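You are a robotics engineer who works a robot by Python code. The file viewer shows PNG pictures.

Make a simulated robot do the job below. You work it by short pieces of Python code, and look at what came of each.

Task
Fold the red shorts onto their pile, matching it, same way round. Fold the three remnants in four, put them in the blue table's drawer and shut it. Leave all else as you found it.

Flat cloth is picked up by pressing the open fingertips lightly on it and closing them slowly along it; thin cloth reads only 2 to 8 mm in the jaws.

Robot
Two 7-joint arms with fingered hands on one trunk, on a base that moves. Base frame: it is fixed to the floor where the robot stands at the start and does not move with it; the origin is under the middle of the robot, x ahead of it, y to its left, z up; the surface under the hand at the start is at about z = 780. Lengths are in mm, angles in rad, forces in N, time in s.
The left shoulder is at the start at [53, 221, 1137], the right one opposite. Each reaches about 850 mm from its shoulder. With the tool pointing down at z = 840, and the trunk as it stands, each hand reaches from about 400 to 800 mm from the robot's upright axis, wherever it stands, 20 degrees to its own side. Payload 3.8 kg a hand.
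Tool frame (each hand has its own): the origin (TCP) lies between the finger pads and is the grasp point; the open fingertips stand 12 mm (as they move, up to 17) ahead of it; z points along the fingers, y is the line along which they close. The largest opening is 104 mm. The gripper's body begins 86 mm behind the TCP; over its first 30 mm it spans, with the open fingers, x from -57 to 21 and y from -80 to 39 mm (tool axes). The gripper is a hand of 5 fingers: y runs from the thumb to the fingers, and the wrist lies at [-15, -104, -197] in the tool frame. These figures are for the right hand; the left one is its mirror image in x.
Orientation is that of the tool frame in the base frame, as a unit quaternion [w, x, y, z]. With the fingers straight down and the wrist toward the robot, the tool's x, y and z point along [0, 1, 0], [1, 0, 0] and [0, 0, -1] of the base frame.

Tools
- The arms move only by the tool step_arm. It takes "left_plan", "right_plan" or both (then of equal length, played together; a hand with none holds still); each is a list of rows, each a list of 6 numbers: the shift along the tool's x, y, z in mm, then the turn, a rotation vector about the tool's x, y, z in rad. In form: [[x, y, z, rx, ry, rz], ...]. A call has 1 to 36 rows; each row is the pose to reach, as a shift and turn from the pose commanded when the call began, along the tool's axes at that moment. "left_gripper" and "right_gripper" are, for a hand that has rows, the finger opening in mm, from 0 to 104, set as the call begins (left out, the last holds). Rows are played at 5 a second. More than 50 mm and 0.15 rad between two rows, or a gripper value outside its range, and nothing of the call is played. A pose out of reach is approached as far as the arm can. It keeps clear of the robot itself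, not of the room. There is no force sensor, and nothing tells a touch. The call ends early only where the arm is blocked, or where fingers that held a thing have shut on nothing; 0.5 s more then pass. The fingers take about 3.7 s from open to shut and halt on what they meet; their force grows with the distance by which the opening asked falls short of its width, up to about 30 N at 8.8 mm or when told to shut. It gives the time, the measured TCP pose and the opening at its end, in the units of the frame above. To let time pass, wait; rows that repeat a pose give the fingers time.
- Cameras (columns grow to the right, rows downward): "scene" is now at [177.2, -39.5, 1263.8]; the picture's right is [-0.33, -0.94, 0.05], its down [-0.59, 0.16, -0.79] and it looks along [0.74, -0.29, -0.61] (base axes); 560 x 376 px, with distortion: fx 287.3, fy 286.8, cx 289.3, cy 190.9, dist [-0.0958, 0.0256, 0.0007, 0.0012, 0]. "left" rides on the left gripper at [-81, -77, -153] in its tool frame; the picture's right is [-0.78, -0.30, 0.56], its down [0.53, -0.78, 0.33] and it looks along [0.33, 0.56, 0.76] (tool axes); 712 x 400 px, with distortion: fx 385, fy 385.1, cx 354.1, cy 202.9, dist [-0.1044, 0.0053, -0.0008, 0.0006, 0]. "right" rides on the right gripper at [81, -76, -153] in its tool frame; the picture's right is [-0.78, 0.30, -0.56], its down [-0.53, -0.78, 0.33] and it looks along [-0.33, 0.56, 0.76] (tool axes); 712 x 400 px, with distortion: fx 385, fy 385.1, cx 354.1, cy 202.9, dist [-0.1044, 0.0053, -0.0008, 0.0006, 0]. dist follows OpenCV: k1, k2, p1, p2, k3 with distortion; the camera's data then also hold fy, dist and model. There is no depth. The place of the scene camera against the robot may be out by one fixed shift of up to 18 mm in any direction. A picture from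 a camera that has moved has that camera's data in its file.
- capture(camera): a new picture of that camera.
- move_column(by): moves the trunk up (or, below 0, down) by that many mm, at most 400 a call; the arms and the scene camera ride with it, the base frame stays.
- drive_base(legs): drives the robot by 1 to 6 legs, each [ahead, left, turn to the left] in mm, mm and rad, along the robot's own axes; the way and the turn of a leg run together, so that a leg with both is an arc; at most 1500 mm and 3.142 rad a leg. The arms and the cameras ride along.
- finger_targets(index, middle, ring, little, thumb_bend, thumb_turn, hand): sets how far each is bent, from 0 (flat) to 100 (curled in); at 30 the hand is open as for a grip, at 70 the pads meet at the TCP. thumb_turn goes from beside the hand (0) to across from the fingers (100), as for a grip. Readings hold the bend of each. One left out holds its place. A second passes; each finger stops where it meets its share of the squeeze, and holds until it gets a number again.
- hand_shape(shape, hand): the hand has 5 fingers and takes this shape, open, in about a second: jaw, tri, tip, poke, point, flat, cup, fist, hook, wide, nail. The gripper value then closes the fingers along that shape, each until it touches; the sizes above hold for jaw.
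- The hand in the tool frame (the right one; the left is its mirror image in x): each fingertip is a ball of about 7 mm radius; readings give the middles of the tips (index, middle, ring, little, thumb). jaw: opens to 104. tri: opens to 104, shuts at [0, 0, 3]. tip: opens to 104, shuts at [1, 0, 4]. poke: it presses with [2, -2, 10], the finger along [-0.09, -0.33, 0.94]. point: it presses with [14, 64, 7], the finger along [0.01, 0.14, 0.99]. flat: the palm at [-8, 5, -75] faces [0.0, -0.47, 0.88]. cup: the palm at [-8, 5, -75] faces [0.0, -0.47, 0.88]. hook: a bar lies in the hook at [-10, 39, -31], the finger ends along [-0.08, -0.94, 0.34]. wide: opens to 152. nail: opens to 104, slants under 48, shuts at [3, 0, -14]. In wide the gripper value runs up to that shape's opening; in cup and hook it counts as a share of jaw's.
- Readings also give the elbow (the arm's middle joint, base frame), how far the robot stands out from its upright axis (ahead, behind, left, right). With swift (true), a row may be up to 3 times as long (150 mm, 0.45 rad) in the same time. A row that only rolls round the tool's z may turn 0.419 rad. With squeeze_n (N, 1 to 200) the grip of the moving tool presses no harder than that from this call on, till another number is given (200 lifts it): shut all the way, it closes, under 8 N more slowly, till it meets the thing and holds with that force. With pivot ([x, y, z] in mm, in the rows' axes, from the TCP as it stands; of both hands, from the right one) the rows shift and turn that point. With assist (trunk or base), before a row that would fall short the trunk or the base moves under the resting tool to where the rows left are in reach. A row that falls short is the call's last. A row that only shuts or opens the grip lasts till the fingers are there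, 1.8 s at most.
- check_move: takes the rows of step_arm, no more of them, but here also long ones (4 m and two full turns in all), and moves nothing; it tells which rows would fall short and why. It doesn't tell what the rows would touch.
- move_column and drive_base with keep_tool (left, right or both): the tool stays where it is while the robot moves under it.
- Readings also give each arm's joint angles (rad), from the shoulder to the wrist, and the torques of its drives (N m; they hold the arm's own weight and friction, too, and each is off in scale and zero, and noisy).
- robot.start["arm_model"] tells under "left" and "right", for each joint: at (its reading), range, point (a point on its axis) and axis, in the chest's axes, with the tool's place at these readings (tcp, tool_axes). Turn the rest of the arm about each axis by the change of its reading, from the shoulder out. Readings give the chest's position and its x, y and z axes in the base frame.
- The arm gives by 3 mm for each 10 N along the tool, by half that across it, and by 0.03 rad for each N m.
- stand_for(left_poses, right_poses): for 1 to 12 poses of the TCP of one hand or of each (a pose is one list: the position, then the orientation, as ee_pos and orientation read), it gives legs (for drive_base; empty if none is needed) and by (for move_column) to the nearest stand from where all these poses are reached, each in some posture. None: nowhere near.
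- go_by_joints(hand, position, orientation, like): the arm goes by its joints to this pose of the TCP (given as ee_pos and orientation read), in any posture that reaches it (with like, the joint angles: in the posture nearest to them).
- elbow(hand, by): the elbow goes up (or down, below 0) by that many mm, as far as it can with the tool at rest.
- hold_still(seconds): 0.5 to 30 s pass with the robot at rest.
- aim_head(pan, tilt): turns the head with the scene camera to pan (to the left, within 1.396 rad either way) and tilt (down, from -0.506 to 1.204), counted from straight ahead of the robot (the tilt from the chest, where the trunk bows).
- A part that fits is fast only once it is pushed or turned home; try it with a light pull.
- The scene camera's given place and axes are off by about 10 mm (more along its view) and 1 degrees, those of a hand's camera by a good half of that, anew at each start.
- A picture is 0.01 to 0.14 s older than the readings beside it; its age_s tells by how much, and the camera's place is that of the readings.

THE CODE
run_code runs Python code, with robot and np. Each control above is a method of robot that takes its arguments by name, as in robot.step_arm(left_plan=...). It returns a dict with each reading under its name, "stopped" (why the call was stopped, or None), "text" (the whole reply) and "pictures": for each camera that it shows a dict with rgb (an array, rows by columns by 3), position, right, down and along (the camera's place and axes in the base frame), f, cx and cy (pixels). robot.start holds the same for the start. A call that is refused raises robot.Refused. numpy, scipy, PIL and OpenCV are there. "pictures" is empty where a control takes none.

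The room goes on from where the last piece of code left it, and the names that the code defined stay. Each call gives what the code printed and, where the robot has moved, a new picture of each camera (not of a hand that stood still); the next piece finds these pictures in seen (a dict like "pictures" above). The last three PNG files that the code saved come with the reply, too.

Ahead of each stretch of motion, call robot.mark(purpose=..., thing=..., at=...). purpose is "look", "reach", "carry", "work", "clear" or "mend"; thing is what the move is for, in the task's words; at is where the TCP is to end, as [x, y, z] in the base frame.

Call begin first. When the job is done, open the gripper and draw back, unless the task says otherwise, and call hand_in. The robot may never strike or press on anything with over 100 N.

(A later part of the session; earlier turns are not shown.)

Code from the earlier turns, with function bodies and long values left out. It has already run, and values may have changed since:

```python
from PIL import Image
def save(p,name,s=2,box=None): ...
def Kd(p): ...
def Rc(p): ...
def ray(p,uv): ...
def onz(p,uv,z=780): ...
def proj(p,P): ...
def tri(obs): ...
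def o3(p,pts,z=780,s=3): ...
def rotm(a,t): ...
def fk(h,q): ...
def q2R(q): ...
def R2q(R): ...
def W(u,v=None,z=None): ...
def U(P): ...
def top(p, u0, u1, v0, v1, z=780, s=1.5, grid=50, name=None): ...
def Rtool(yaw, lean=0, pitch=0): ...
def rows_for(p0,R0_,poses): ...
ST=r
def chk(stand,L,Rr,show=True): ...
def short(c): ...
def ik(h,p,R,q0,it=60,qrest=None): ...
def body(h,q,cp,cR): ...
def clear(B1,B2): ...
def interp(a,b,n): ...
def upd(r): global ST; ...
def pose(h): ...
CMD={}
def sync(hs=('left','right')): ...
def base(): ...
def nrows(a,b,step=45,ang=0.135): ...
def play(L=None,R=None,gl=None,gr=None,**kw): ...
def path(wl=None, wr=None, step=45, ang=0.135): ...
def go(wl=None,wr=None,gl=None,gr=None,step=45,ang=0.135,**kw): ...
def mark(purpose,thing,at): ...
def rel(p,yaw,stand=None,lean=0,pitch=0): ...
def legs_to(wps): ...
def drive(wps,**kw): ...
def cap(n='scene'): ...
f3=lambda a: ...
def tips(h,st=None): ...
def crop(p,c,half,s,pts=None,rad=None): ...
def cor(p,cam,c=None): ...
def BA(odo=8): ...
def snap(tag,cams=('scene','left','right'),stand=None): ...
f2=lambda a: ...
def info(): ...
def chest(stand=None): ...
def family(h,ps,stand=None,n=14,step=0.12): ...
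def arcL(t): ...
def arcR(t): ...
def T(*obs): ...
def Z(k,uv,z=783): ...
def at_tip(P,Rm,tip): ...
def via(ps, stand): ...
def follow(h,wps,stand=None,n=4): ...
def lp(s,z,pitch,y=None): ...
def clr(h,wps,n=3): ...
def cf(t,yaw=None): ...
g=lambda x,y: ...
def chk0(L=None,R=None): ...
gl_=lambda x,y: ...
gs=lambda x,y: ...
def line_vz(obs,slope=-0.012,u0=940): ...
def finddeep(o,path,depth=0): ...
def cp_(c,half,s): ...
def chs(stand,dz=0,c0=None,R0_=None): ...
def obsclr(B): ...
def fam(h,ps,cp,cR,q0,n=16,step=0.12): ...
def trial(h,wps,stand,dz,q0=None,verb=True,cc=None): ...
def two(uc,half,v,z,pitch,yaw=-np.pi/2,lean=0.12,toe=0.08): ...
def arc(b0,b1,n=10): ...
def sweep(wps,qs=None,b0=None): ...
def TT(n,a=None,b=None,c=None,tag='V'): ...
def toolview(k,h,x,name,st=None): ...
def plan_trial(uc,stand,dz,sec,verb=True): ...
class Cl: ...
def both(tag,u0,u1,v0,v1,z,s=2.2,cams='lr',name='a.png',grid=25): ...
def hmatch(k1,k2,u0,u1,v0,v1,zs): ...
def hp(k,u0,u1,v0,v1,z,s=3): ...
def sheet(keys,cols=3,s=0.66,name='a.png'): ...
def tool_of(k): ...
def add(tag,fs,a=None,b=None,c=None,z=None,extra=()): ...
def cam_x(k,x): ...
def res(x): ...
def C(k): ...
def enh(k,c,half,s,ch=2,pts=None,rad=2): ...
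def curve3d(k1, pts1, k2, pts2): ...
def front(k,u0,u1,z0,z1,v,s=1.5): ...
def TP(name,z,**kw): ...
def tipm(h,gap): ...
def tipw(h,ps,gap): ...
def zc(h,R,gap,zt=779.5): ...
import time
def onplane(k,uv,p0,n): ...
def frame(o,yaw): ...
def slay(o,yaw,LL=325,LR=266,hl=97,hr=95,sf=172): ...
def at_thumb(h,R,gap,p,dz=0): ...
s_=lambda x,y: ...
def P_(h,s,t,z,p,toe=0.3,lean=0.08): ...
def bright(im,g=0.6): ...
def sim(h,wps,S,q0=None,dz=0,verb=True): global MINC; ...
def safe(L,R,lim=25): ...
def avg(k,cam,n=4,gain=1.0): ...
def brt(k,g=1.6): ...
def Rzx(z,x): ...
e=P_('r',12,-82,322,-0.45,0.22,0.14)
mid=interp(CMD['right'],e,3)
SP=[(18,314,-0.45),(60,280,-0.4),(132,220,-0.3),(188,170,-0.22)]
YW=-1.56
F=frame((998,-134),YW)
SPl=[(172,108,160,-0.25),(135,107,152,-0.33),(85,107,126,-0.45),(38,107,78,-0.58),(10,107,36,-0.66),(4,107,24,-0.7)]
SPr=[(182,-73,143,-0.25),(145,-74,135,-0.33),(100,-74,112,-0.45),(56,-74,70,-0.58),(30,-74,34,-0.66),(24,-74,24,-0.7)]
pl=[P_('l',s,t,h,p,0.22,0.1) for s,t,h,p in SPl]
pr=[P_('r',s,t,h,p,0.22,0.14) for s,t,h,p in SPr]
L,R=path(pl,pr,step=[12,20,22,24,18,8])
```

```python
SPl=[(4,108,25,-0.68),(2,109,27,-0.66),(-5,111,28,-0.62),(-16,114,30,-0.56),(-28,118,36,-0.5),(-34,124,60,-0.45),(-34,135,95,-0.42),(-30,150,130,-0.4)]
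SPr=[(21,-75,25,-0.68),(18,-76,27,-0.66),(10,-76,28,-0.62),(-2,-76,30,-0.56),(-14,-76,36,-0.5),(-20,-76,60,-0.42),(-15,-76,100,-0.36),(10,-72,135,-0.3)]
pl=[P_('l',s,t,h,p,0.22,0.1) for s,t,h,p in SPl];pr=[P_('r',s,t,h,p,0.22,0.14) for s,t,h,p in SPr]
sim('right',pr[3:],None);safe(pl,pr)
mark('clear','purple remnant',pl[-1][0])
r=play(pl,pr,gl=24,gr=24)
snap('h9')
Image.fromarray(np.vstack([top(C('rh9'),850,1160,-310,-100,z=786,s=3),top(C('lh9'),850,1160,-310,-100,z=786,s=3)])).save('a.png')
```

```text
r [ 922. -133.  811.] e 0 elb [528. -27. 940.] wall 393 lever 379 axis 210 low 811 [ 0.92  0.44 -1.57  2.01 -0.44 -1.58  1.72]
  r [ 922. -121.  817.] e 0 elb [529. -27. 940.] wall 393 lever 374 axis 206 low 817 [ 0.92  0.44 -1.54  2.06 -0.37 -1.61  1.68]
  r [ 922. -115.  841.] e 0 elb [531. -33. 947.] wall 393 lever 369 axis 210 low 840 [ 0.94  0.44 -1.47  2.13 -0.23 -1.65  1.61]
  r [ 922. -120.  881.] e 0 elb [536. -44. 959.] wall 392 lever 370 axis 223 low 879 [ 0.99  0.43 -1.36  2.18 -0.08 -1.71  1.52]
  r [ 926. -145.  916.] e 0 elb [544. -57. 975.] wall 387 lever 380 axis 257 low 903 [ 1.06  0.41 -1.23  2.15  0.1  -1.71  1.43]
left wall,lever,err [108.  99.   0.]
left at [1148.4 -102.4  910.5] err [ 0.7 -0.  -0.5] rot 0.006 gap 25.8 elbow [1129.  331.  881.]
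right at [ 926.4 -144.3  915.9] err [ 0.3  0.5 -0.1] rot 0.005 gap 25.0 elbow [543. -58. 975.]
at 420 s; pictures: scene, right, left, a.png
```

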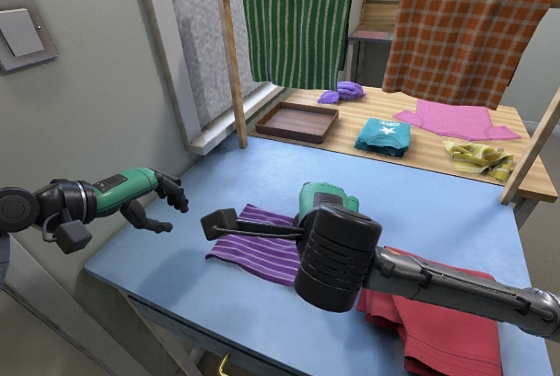

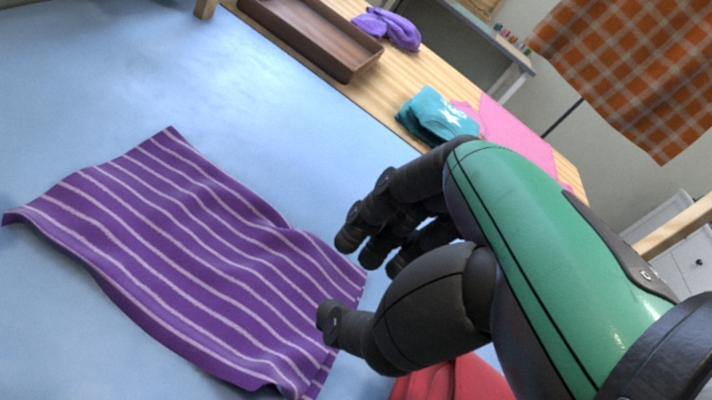

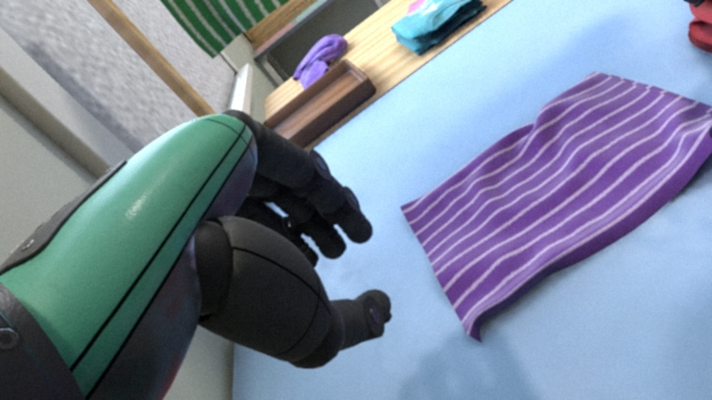

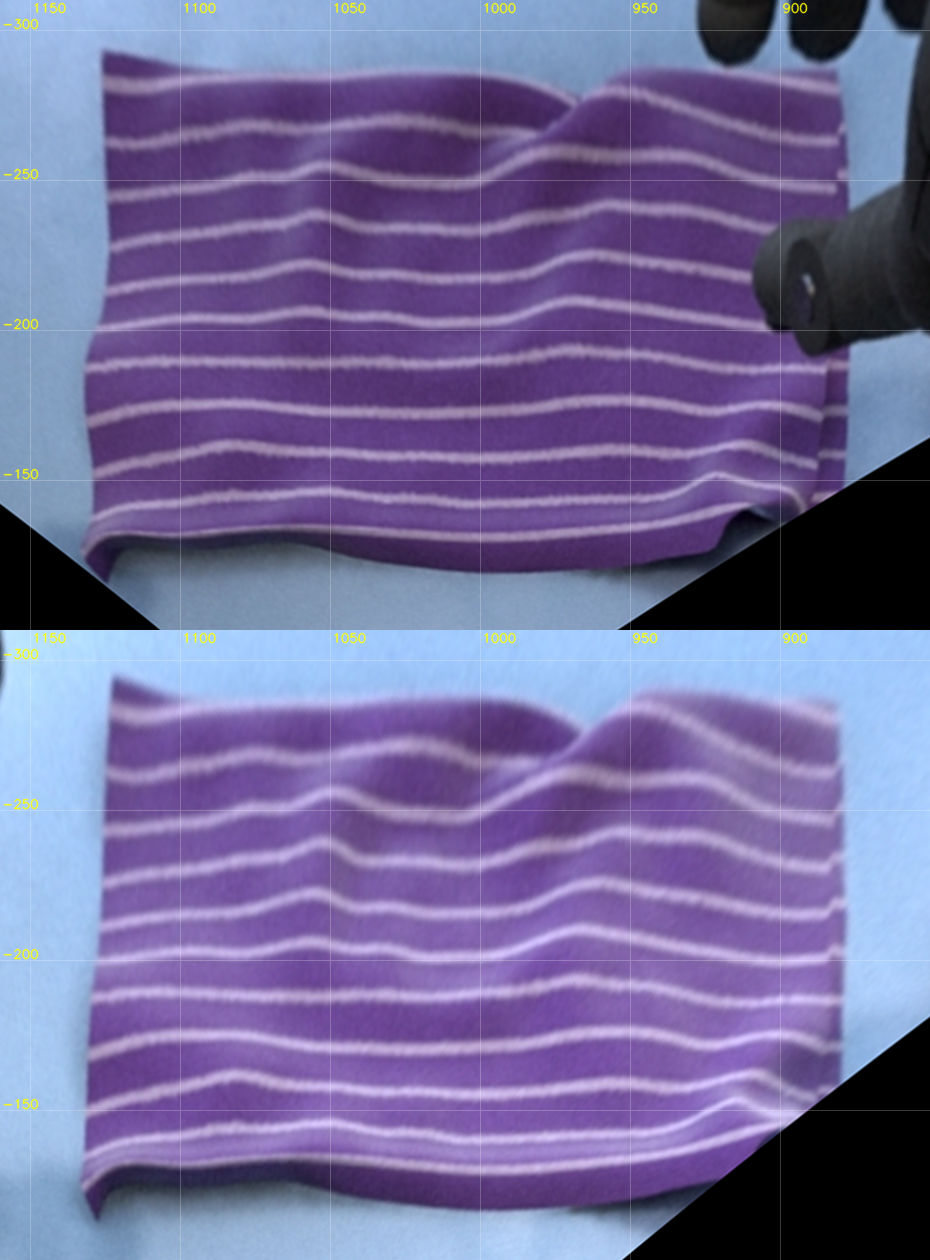

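```python
S3=(800,268,-1.27);yw=-0.1
Rg=Rtool(yw,0.03,-0.03);gap=47
g0=at_thumb('right',Rg,gap,(1076,-203));print(g0,tipw('right',(g0,Rg),gap).round())
dv=np.array([np.cos(yw),np.sin(yw),0]);g1=g0-dv*gap/2
w=[(g0+[-30,0,90],Rtool(-0.4,0.03,-0.15)),(g0,Rg),(g1,Rg),(g1+[85,0,20],Rtool(-0.05,0,-0.45)),(g1+[45,0,90],Rtool(-0.03,0,-0.45)),(g1+[-40,0,100],Rtool(0,0,-0.5)),((985,-205,812),Rtool(0,0,-0.65)),((930,-205,825),Rtool(0,0,-0.5))]
sim('right',w,S3)
tl=rel((470,270,960),-0.2,pitch=-0.6);print(tl[0])
tl2=rel((470,270,960),-0.2,stand=S3,pitch=-0.6)
sim('left',[tl2],S3);sweep([S3])
```

```text
[1106.74 -206.2   788.73] [[1138. -204.  785.]
 [1137. -220.  785.]
 [1135. -237.  789.]
 [1135. -252.  801.]
 [1076. -203.  785.]]
  r [1077. -206.  879.] e 0 elb [ 623. -119. 1026.] wall 253 lever 374 axis 354 low 875 [ 1.29  0.31 -1.29  1.59  0.91 -0.94  0.4 ]
  r [1107. -206.  789.] e 0 elb [ 688. -102. 1014.] wall 208 lever 381 axis 314 low 782 [ 1.26  0.08 -1.35  1.12  1.26 -0.86 -0.24]
  r [1083. -204.  789.] e 0 elb [ 661. -107. 1010.] wall 232 lever 397 axis 328 low 782 [ 1.25  0.17 -1.36  1.24  1.25 -0.87 -0.2 ]
  r [1168. -204.  809.] e 0 elb [688. -79. 976.] wall 167 lever 382 axis 293 low 810 [ 1.1   0.06 -1.22  1.08  1.44 -0.51 -0.63]
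  r [1128. -204.  879.] e 0 elb [ 638. -104.  997.] wall 207 lever 393 axis 334 low 880 [ 1.18  0.24 -1.2   1.38  1.38 -0.61 -0.41]
  r [1043. -204.  889.] e 0 elb [552. -96. 989.] wall 293 lever 441 axis 368 low 891 [ 1.08  0.52 -1.12  1.65  1.52 -0.62 -0.54]
  r [ 985. -205.  812.] e 0 elb [509. -39. 936.] wall 356 lever 501 axis 350 low 811 [ 0.73  0.61 -0.93  1.61  1.91 -0.57 -1.18]
  r [ 930. -205.  825.] e 0 elb [464. -47. 975.] wall 406 lever 529 axis 360 low 827 [ 0.81  0.8  -1.    1.77  1.8  -0.61 -0.94]
[1157.83  -66.81  960.  ]
  l [1197. -101.  960.] e 2 elb [1107.  343.  863.] wall 122 lever 100 axis 244 low 791 [-0.08  0.29  0.38  2.48  0.68 -1.08 -0.15]
(800, 268, -1.27) wall,pole,post,table(axis),lampfoot(axis),lowest [  70. 1971.  347.    0. 2311.  809.]
at 420 s; pictures: none, as the robot has not moved
```

```python
mark('reach','purple remnant',g0)
r=drive([S3]);print(r['stopped'])
tl=(np.array([1205,-110,1010.]),Rtool(-1.7,-0.1,-0.35))
w=[(g0+[-45,0,100],Rtool(-0.5,0.05,-0.15)),(g0+[0,0,28],Rg)]
sim('left',[tl],None)
L,R=path([tl,tl],w,step=[35,25]);safe(L,R)
r=play(L,R,gr=gap)
snap('i0')
pts=W(tipw('right',(g0,Rg),gap)[[0,1,2,4]])
Image.fromarray(crop(C('ri0'),(310,250),(150,130),3,pts=pts)).save('a.png')
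Image.fromarray(crop(C('li0'),(500,280),(150,120),3,pts=pts)).save('b.png')
```

```text
base [802.02 267.95  -1.28] stands out [560.0, 360.0, 430.0, 380.0]
None
  l [1205. -110. 1010.] e 0 elb [1219.  265.  910.] wall 64 lever 57 axis 345 low 838 [ 0.32  0.6   0.36  2.27  1.08 -1.5  -0.04]
left wall,lever,err [64. 57.  0.]
left at [1201.  -105.3 1013.3] err [-4.   4.7  3.3] rot 0.003 gap 25.8 elbow [1218.  270.  913.]
right at [1103.8 -201.9  819.9] err [-3.   4.3  3.2] rot 0.009 gap 46.9 elbow [ 678. -106. 1016.]
at 424 s; pictures: scene, right, left, a.png, b.png
```

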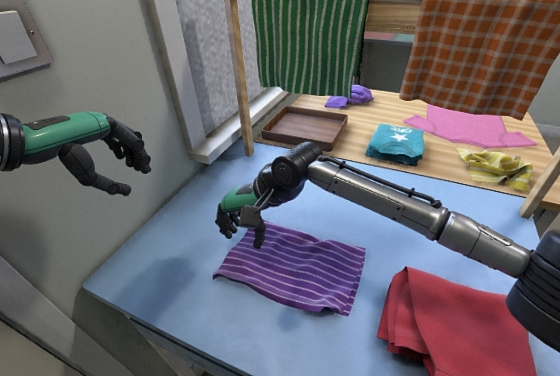

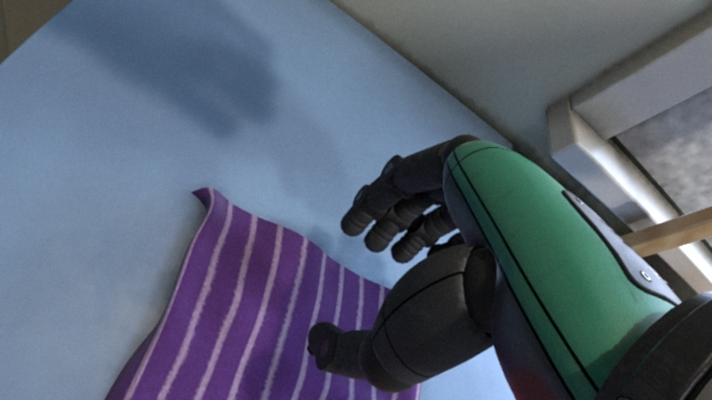

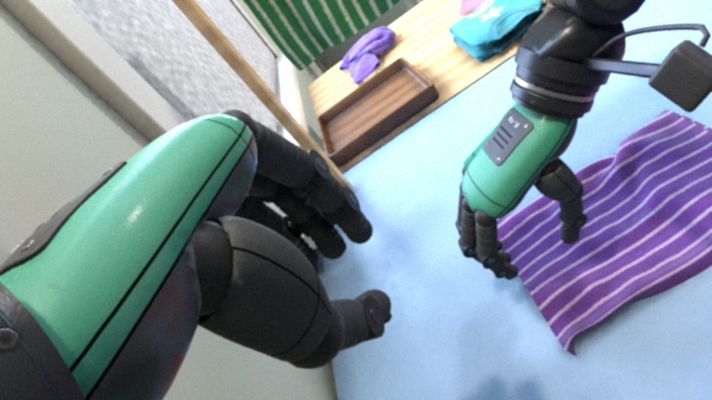

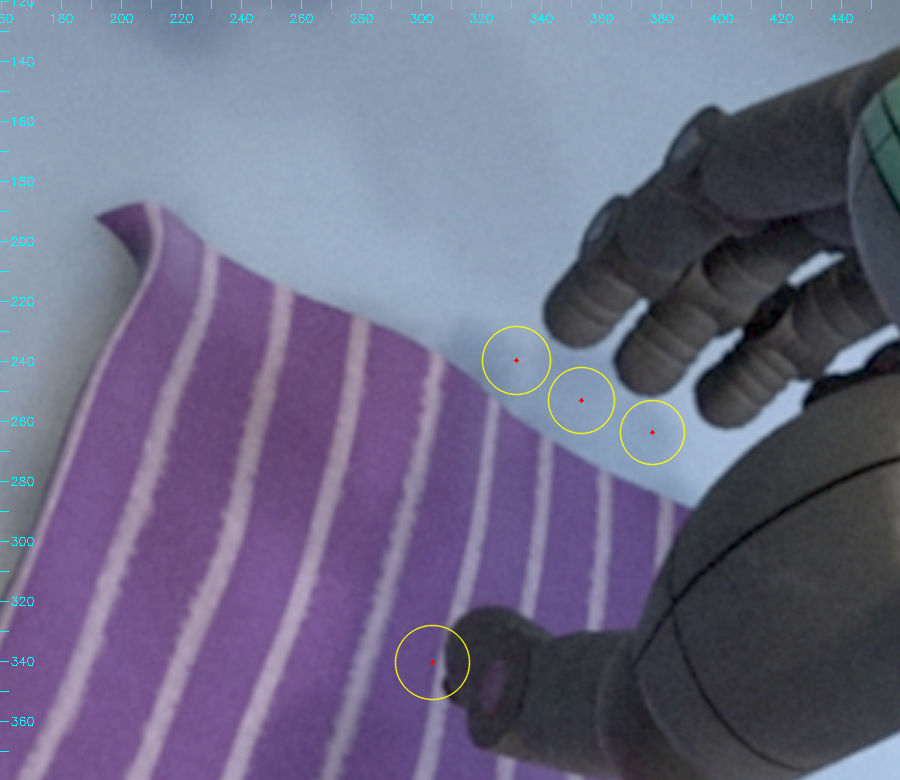

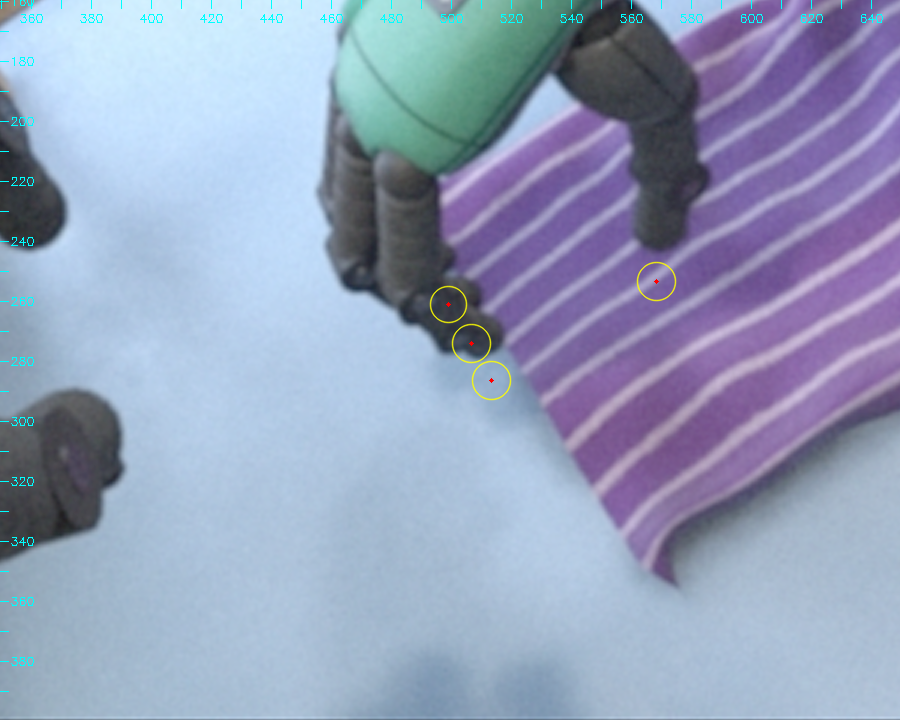

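```python
sync()
Rg=Rtool(yw,0.03,0.0);g0[2]=788.3
r=play(None,[(g0+[0,0,18],Rg),(g0+[0,0,7],Rg),(g0+[0,0,2],Rg),(g0,Rg)])
info()
n=9;rows=[(g0-dv*min(2.8*k,gap/2),Rtool(yw,0.03,-0.006*k)) for k in range(1,n+1)];rows+=[rows[-1]]*2
mark('work','purple remnant',rows[-1][0])
r=play(None,rows,gr=0,squeeze_n=18)
print(ST['right_fingertips'],ST['right_bend'])
snap('i1')
Image.fromarray(np.hstack([crop(C('ri1'),(310,250),(130,120),3),crop(C('li1'),(540,260),(130,120),3)])).save('a.png')
Image.fromarray(crop(C('si1'),(255,240),(60,50),8)).save('b.png')
```

```text
right at [1106.  -207.5  789.1] err [-0.7 -1.3  0.8] rot 0.007 gap 47.0 elbow [ 693.  -99. 1014.]
left tq [8.84, 4.28, 4.55, 3.53, 0.18, 0.88, 0.06] bend [61.0, 61.0, 61.0, 61.0, 60.0, 100.0] tipz [1009.8 1008.9 1010.4 1019.9  996.5]
right tq [14.95, -1.78, 5.83, 3.9, -0.03, 0.57, 0.02] bend [52.0, 52.0, 52.0, 52.0, 51.0, 100.0] tipz [778.2 777.4 781.4 793.4 779.4]
right at [1083.3 -204.3  790.8] err [-0.  -0.4  2.5] rot 0.008 gap 0.0 elbow [ 658. -104. 1004.]
[[5.7, 4.7, 5.0], [-10.8, 2.0, 5.2], [-28.0, -1.5, -0.5], [-42.5, 2.2, -12.4], [-0.3, -9.6, 4.4]] [68.0, 71.0, 72.0, 72.0, 70.0, 100.0]
at 428 s; pictures: scene, right, a.png, b.png
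```

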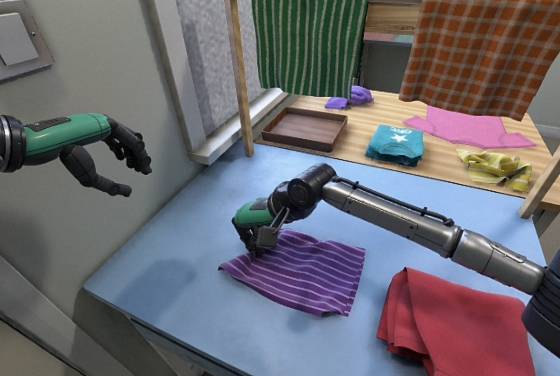

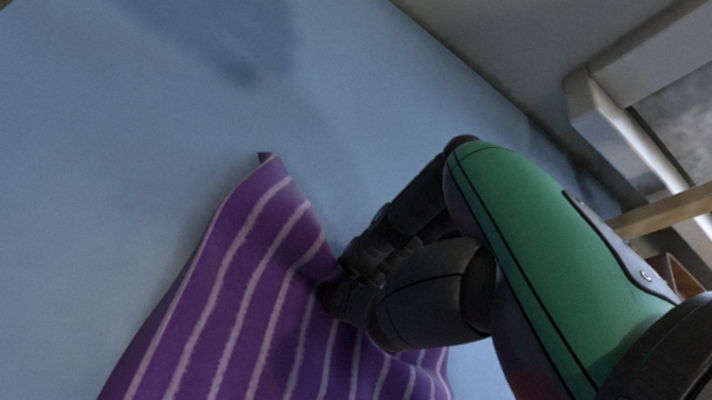

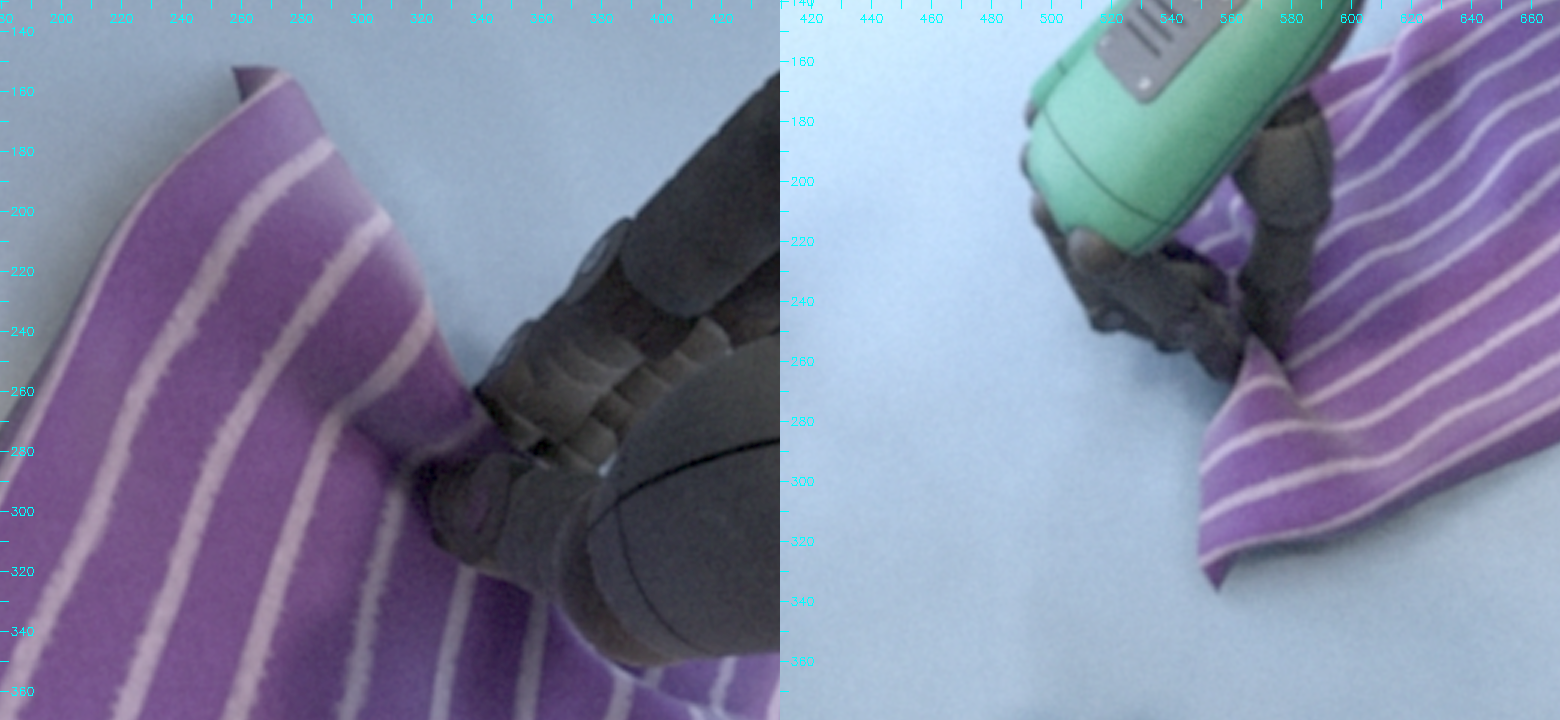

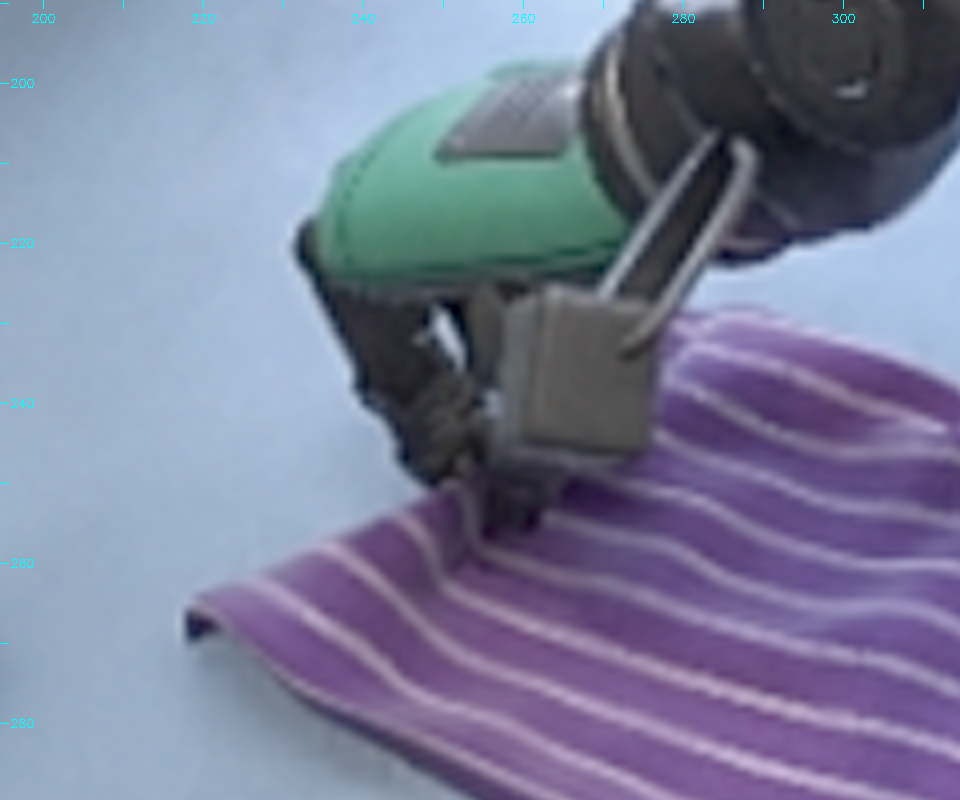

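```python
g1=CMD['right'][0].copy()
r=play(None,[(g1+[0,0,8],Rtool(yw,0.03,-0.1)),(g1+[2,0,20],Rtool(yw,0.03,-0.2)),(g1+[8,0,32],Rtool(-0.08,0.03,-0.3))])
snap('i2')
Image.fromarray(np.hstack([crop(C('ri2'),(290,250),(130,120),3),crop(C('li2'),(540,260),(130,120),3)])).save('a.png')
Image.fromarray(crop(C('si2'),(255,240),(60,50),8)).save('b.png')
```

```text
right at [1090.6 -205.1  821.6] err [-0.8 -1.3  1.3] rot 0.006 gap 0.0 elbow [621. -98. 986.]
at 429 s; pictures: scene, right, a.png, b.png
```

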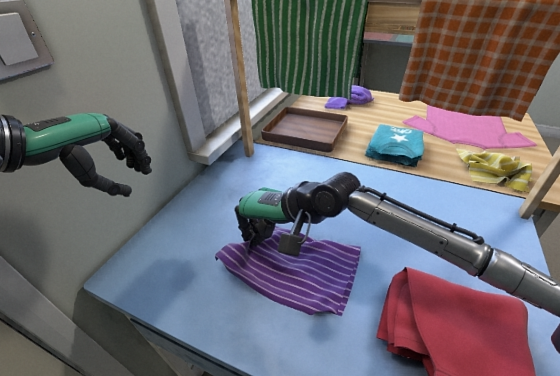

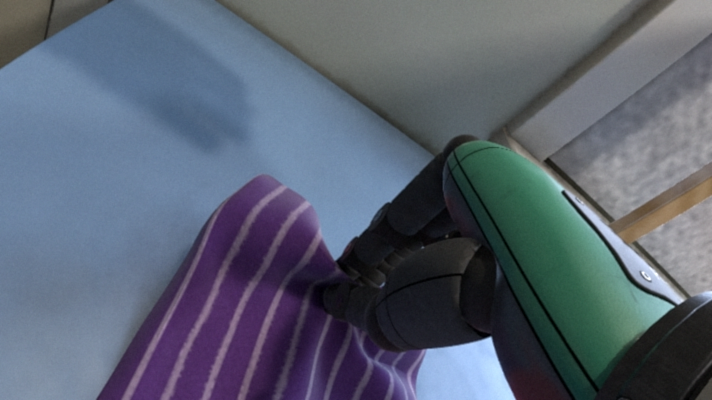

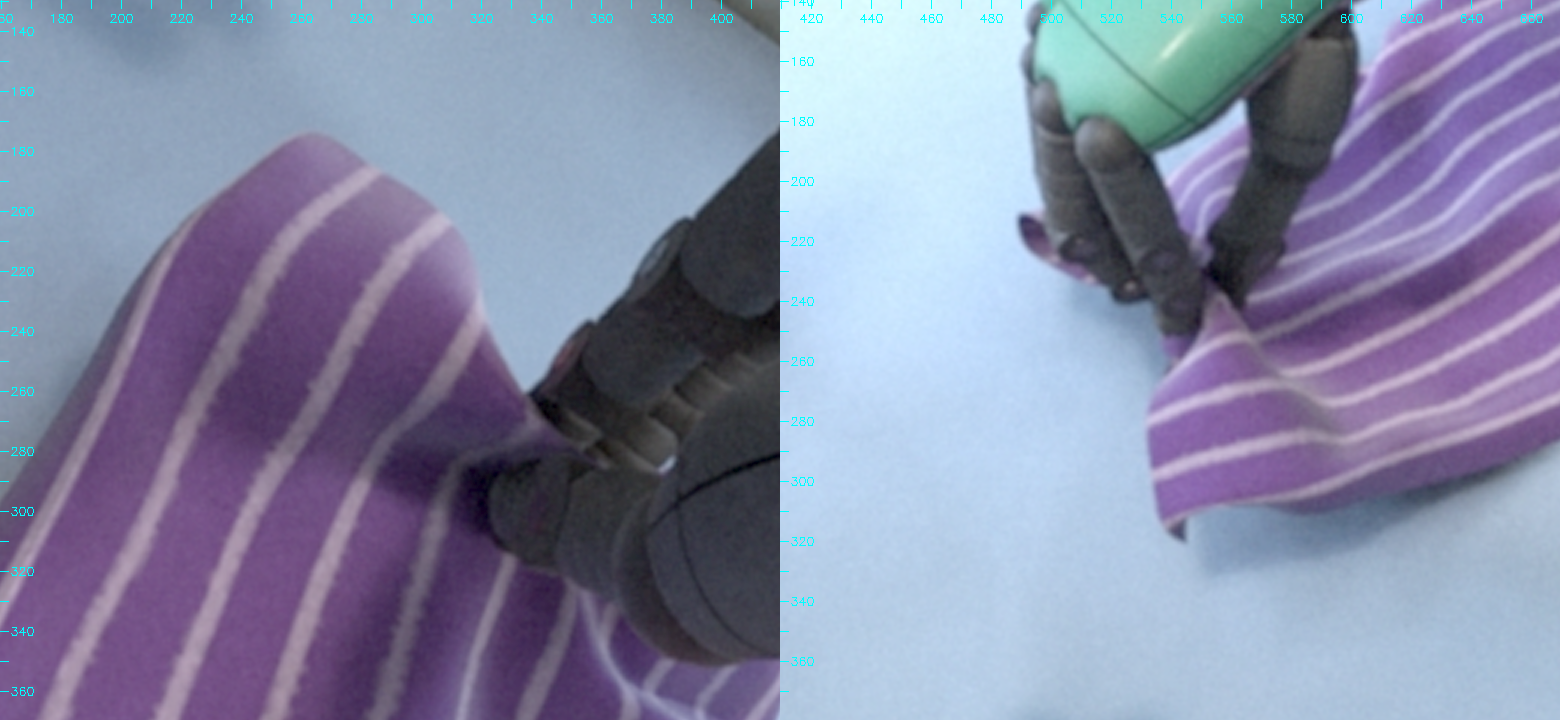

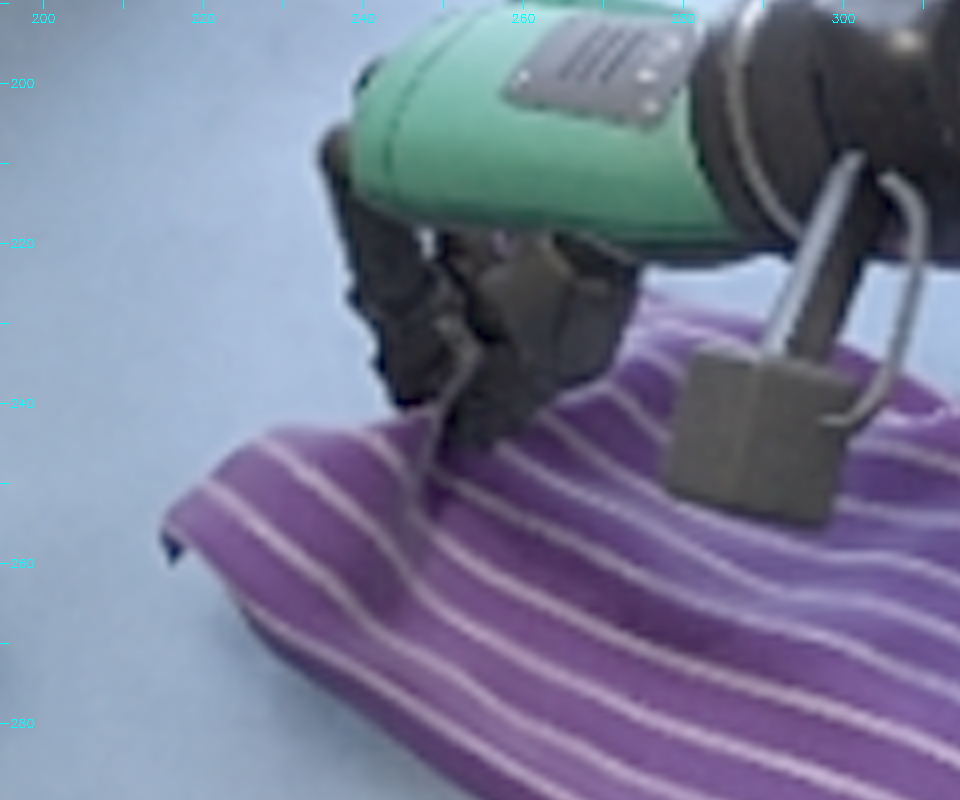

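```python
w=[(np.array([1125,-204,836.]),Rtool(-0.06,0.03,-0.38)),(np.array([1150,-204,862.]),Rtool(-0.04,0.03,-0.42)),(np.array([1140,-204,888.]),Rtool(-0.03,0.03,-0.42))]
L,R=path(None,w,step=16);safe(None,R)
r=play(None,R)
snap('i3')
Image.fromarray(crop(C('li3'),(520,240),(190,160),3)).save('a.png')
top(C('si3'),850,1250,-330,-80,z=785,s=2.5,name='b.png')
```

```text
right at [1139.3 -204.7  888. ] err [-0.7 -0.7  0. ] rot 0.003 gap 0.0 elbow [ 655. -104. 1003.]
at 432 s; pictures: scene, right, a.png, b.png
```

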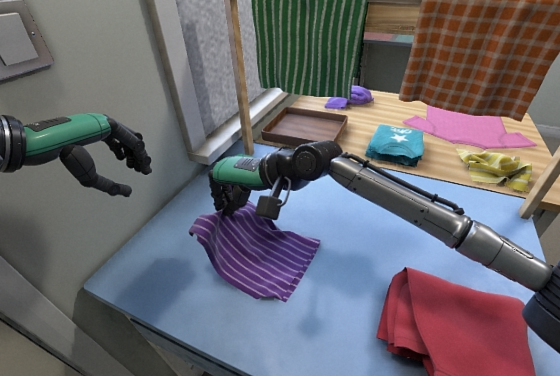

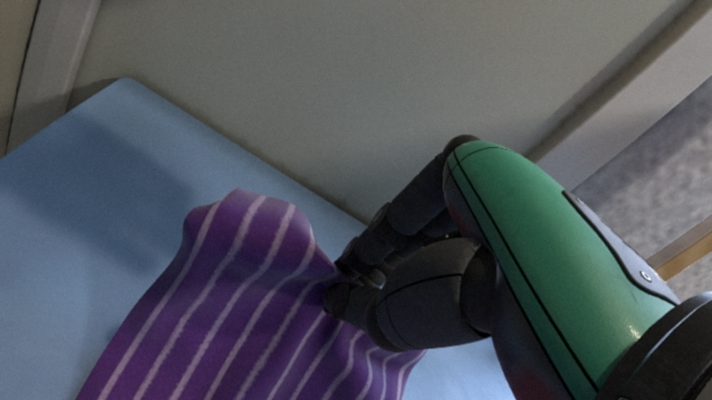

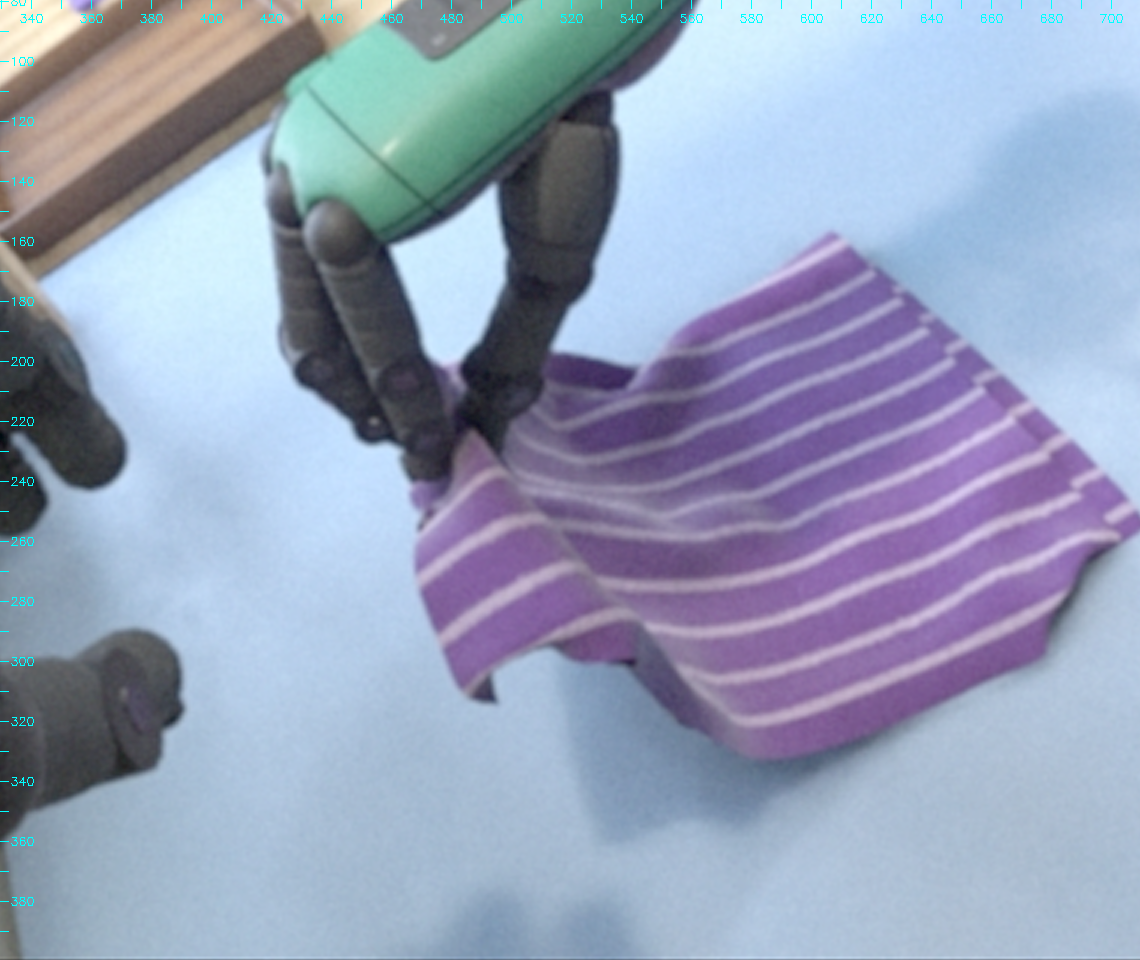

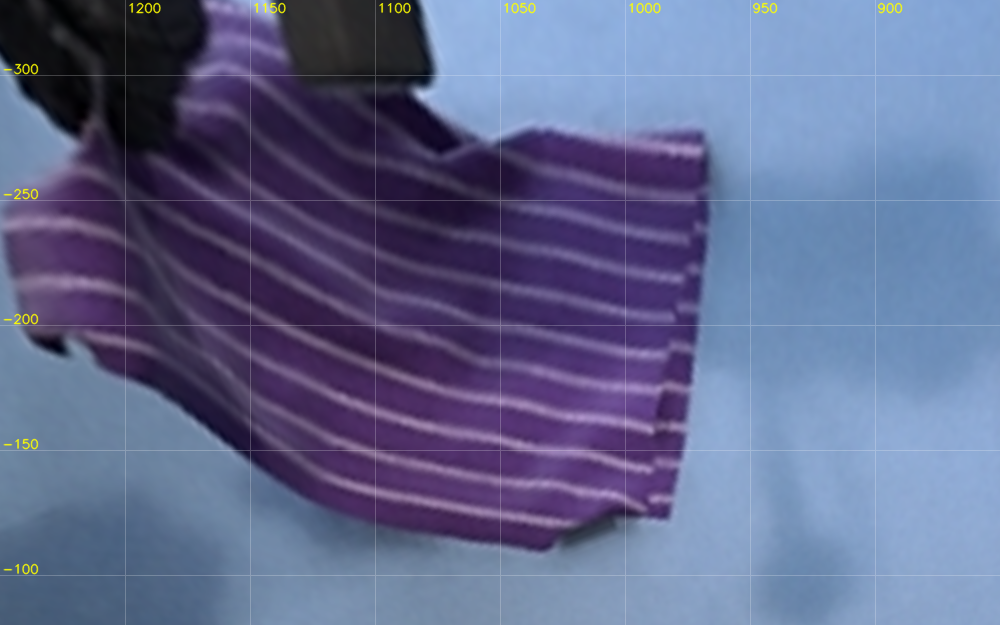

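```python
yw=-0.08
w=[(np.array([1105,-207,897.]),Rtool(yw,0.03,-0.48)),(np.array([1062,-204,882.]),Rtool(yw,0.03,-0.6)),(np.array([1025,-201,852.]),Rtool(yw,0.03,-0.75))]
sim('right',w+[((998,-199,812),Rtool(yw,0.03,-0.8))],None)
L,R=path(None,w,step=18);safe(None,R)
mark('work','purple remnant',(998,-199,812))
r=play(None,R)
snap('i4')
Image.fromarray(crop(C('li4'),(590,230),(120,130),4)).save('a.png')
Image.fromarray(crop(C('si4'),(275,250),(70,60),7)).save('b.png')
```

```text
r [1105. -207.  897.] e 0 elb [ 611. -103.  993.] wall 232 lever 408 axis 346 low 898 [ 1.14  0.33 -1.15  1.51  1.31 -0.61 -0.3 ]
  r [1062. -204.  882.] e 0 elb [558. -84. 970.] wall 279 lever 436 axis 356 low 884 [ 1.    0.49 -1.1   1.64  1.45 -0.48 -0.5 ]
  r [1025. -201.  852.] e 0 elb [527. -40. 931.] wall 321 lever 467 axis 341 low 843 [ 0.74  0.55 -0.94  1.66  1.81 -0.43 -1.03]
  r [ 998. -199.  812.] e 0 elb [521.  -2. 903.] wall 350 lever 495 axis 317 low 800 [ 0.55  0.52 -0.78  1.61  1.99 -0.52 -1.36]
right at [1024.  -201.5  853. ] err [-1.  -0.5  1. ] rot 0.008 gap 0.0 elbow [524. -42. 933.]
at 435 s; pictures: scene, right, a.png, b.png
```

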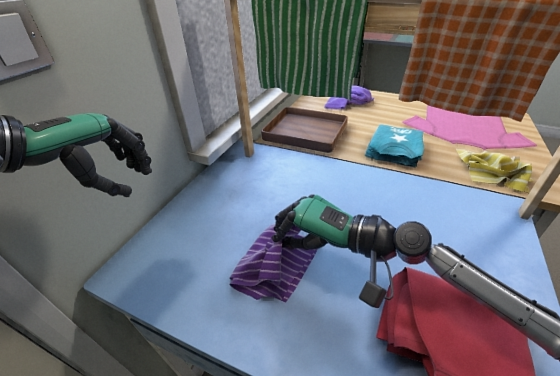

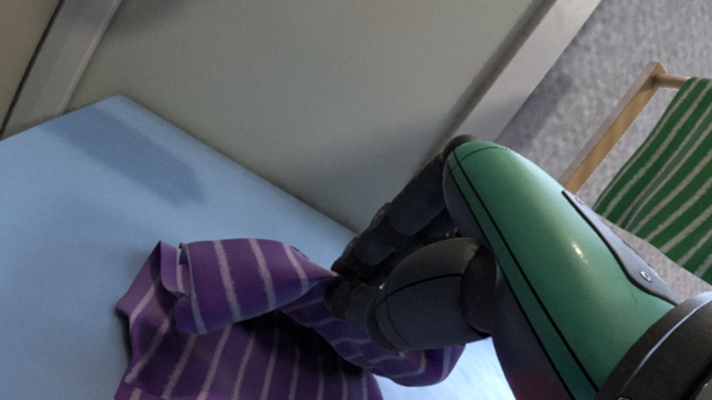

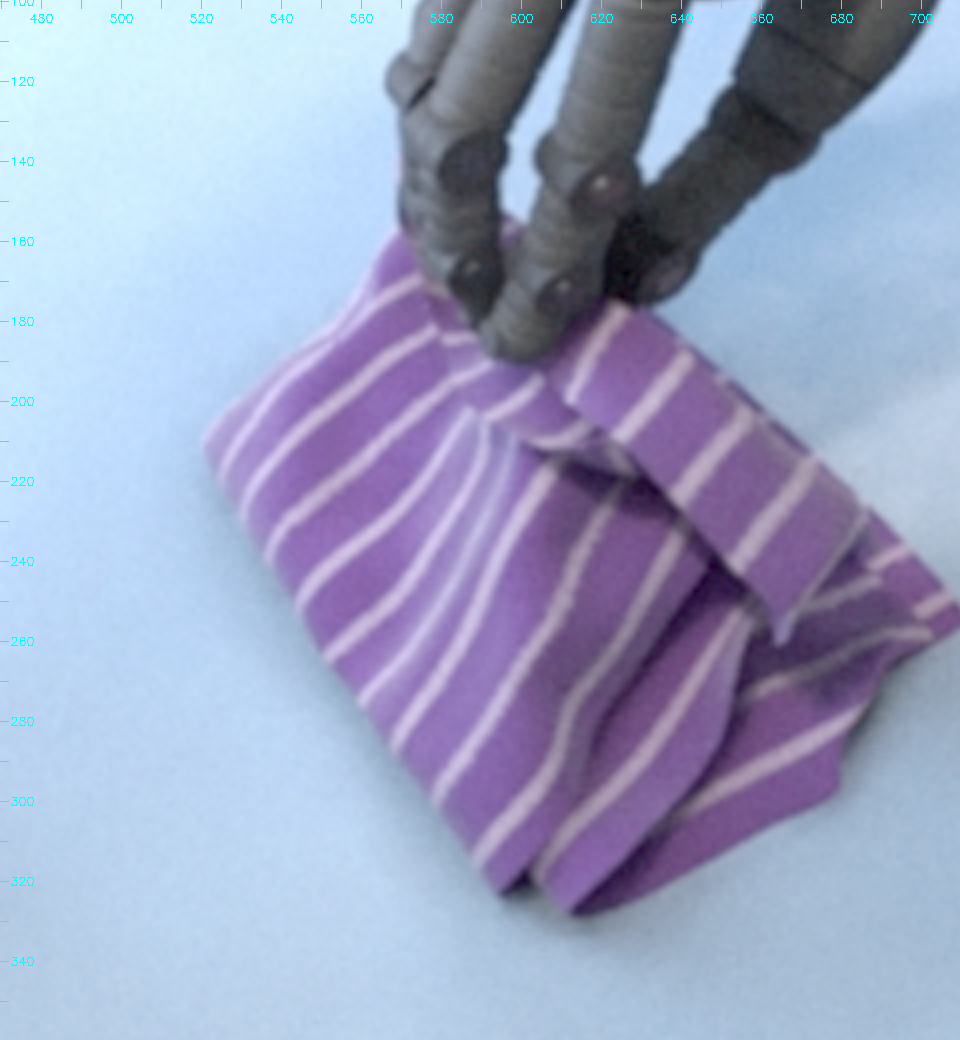

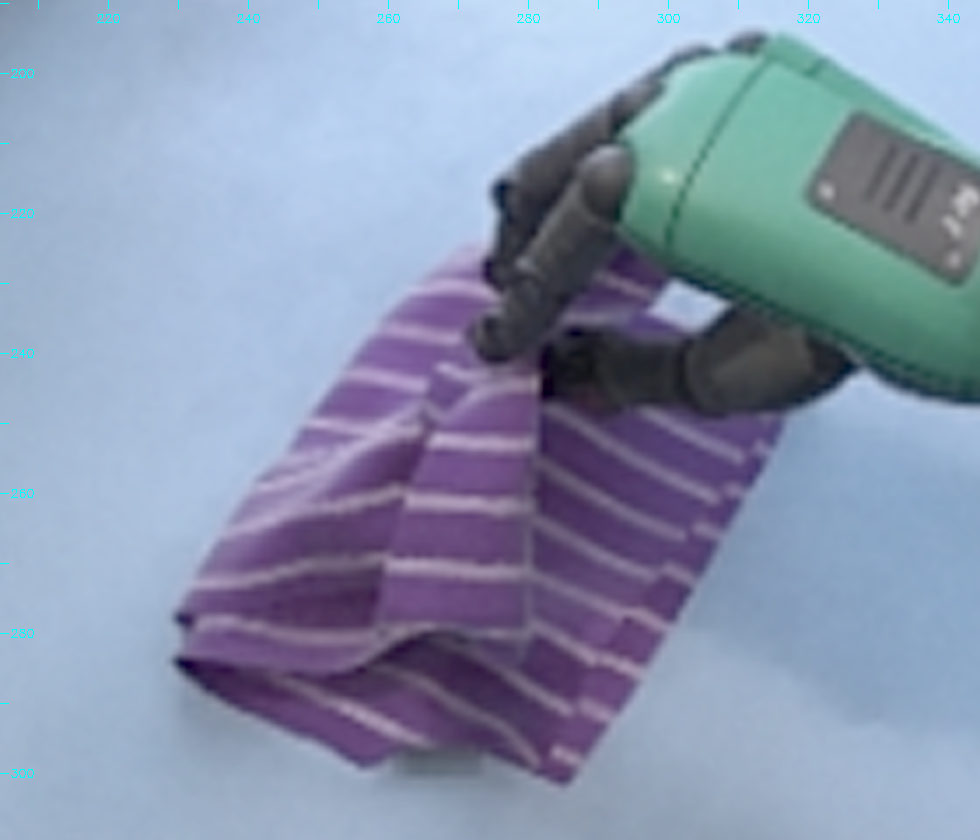

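```python
def Q(u,z,p,v=None): return (np.array([u,-199+(u-998)*np.tan(yw) if v is None else v,z]),Rtool(yw,0.03,p))
w=[Q(1010,838,-0.62),Q(1000,820,-0.52),Q(995,808,-0.45)]
sim('right',w,None)
L,R=path(None,w,step=12);safe(None,R)
r=play(None,R)
snap('i5')
w=[Q(996,808,-0.4),Q(997,808,-0.32),Q(998,808,-0.22),Q(1000,808,-0.12),Q(1002,807,-0.02),Q(1004,805,0.06),Q(1005,802,0.1)]
safe(None,w)
r=play(None,w,gr=36)
snap('i6')
Image.fromarray(np.hstack([crop(C('li5'),(610,230),(100,120),4),crop(C('li6'),(610,230),(100,120),4)])).save('a.png')
Image.fromarray(np.hstack([crop(C('ri5'),(290,290),(140,110),3),crop(C('ri6'),(290,290),(140,110),3)])).save('b.png')
```

```text
r [1010. -200.  838.] e 0 elb [514. -57. 954.] wall 332 lever 475 axis 350 low 839 [ 0.84  0.62 -1.05  1.7   1.66 -0.44 -0.79]
  r [1000. -199.  820.] e 0 elb [513. -64. 963.] wall 338 lever 480 axis 351 low 822 [ 0.89  0.64 -1.11  1.7   1.55 -0.48 -0.65]
  r [ 995. -199.  808.] e 0 elb [515. -69. 968.] wall 341 lever 483 axis 352 low 809 [ 0.92  0.64 -1.15  1.69  1.48 -0.52 -0.57]
right at [ 994.5 -198.7  808.7] err [-0.5  0.   0.7] rot 0.008 gap 0.0 elbow [512. -72. 972.]
right at [1004.2 -199.4  803. ] err [-0.8  0.2  1. ] rot 0.006 gap 36.5 elbow [ 604. -116. 1016.]
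at 440 s; pictures: scene, right, a.png, b.png
```

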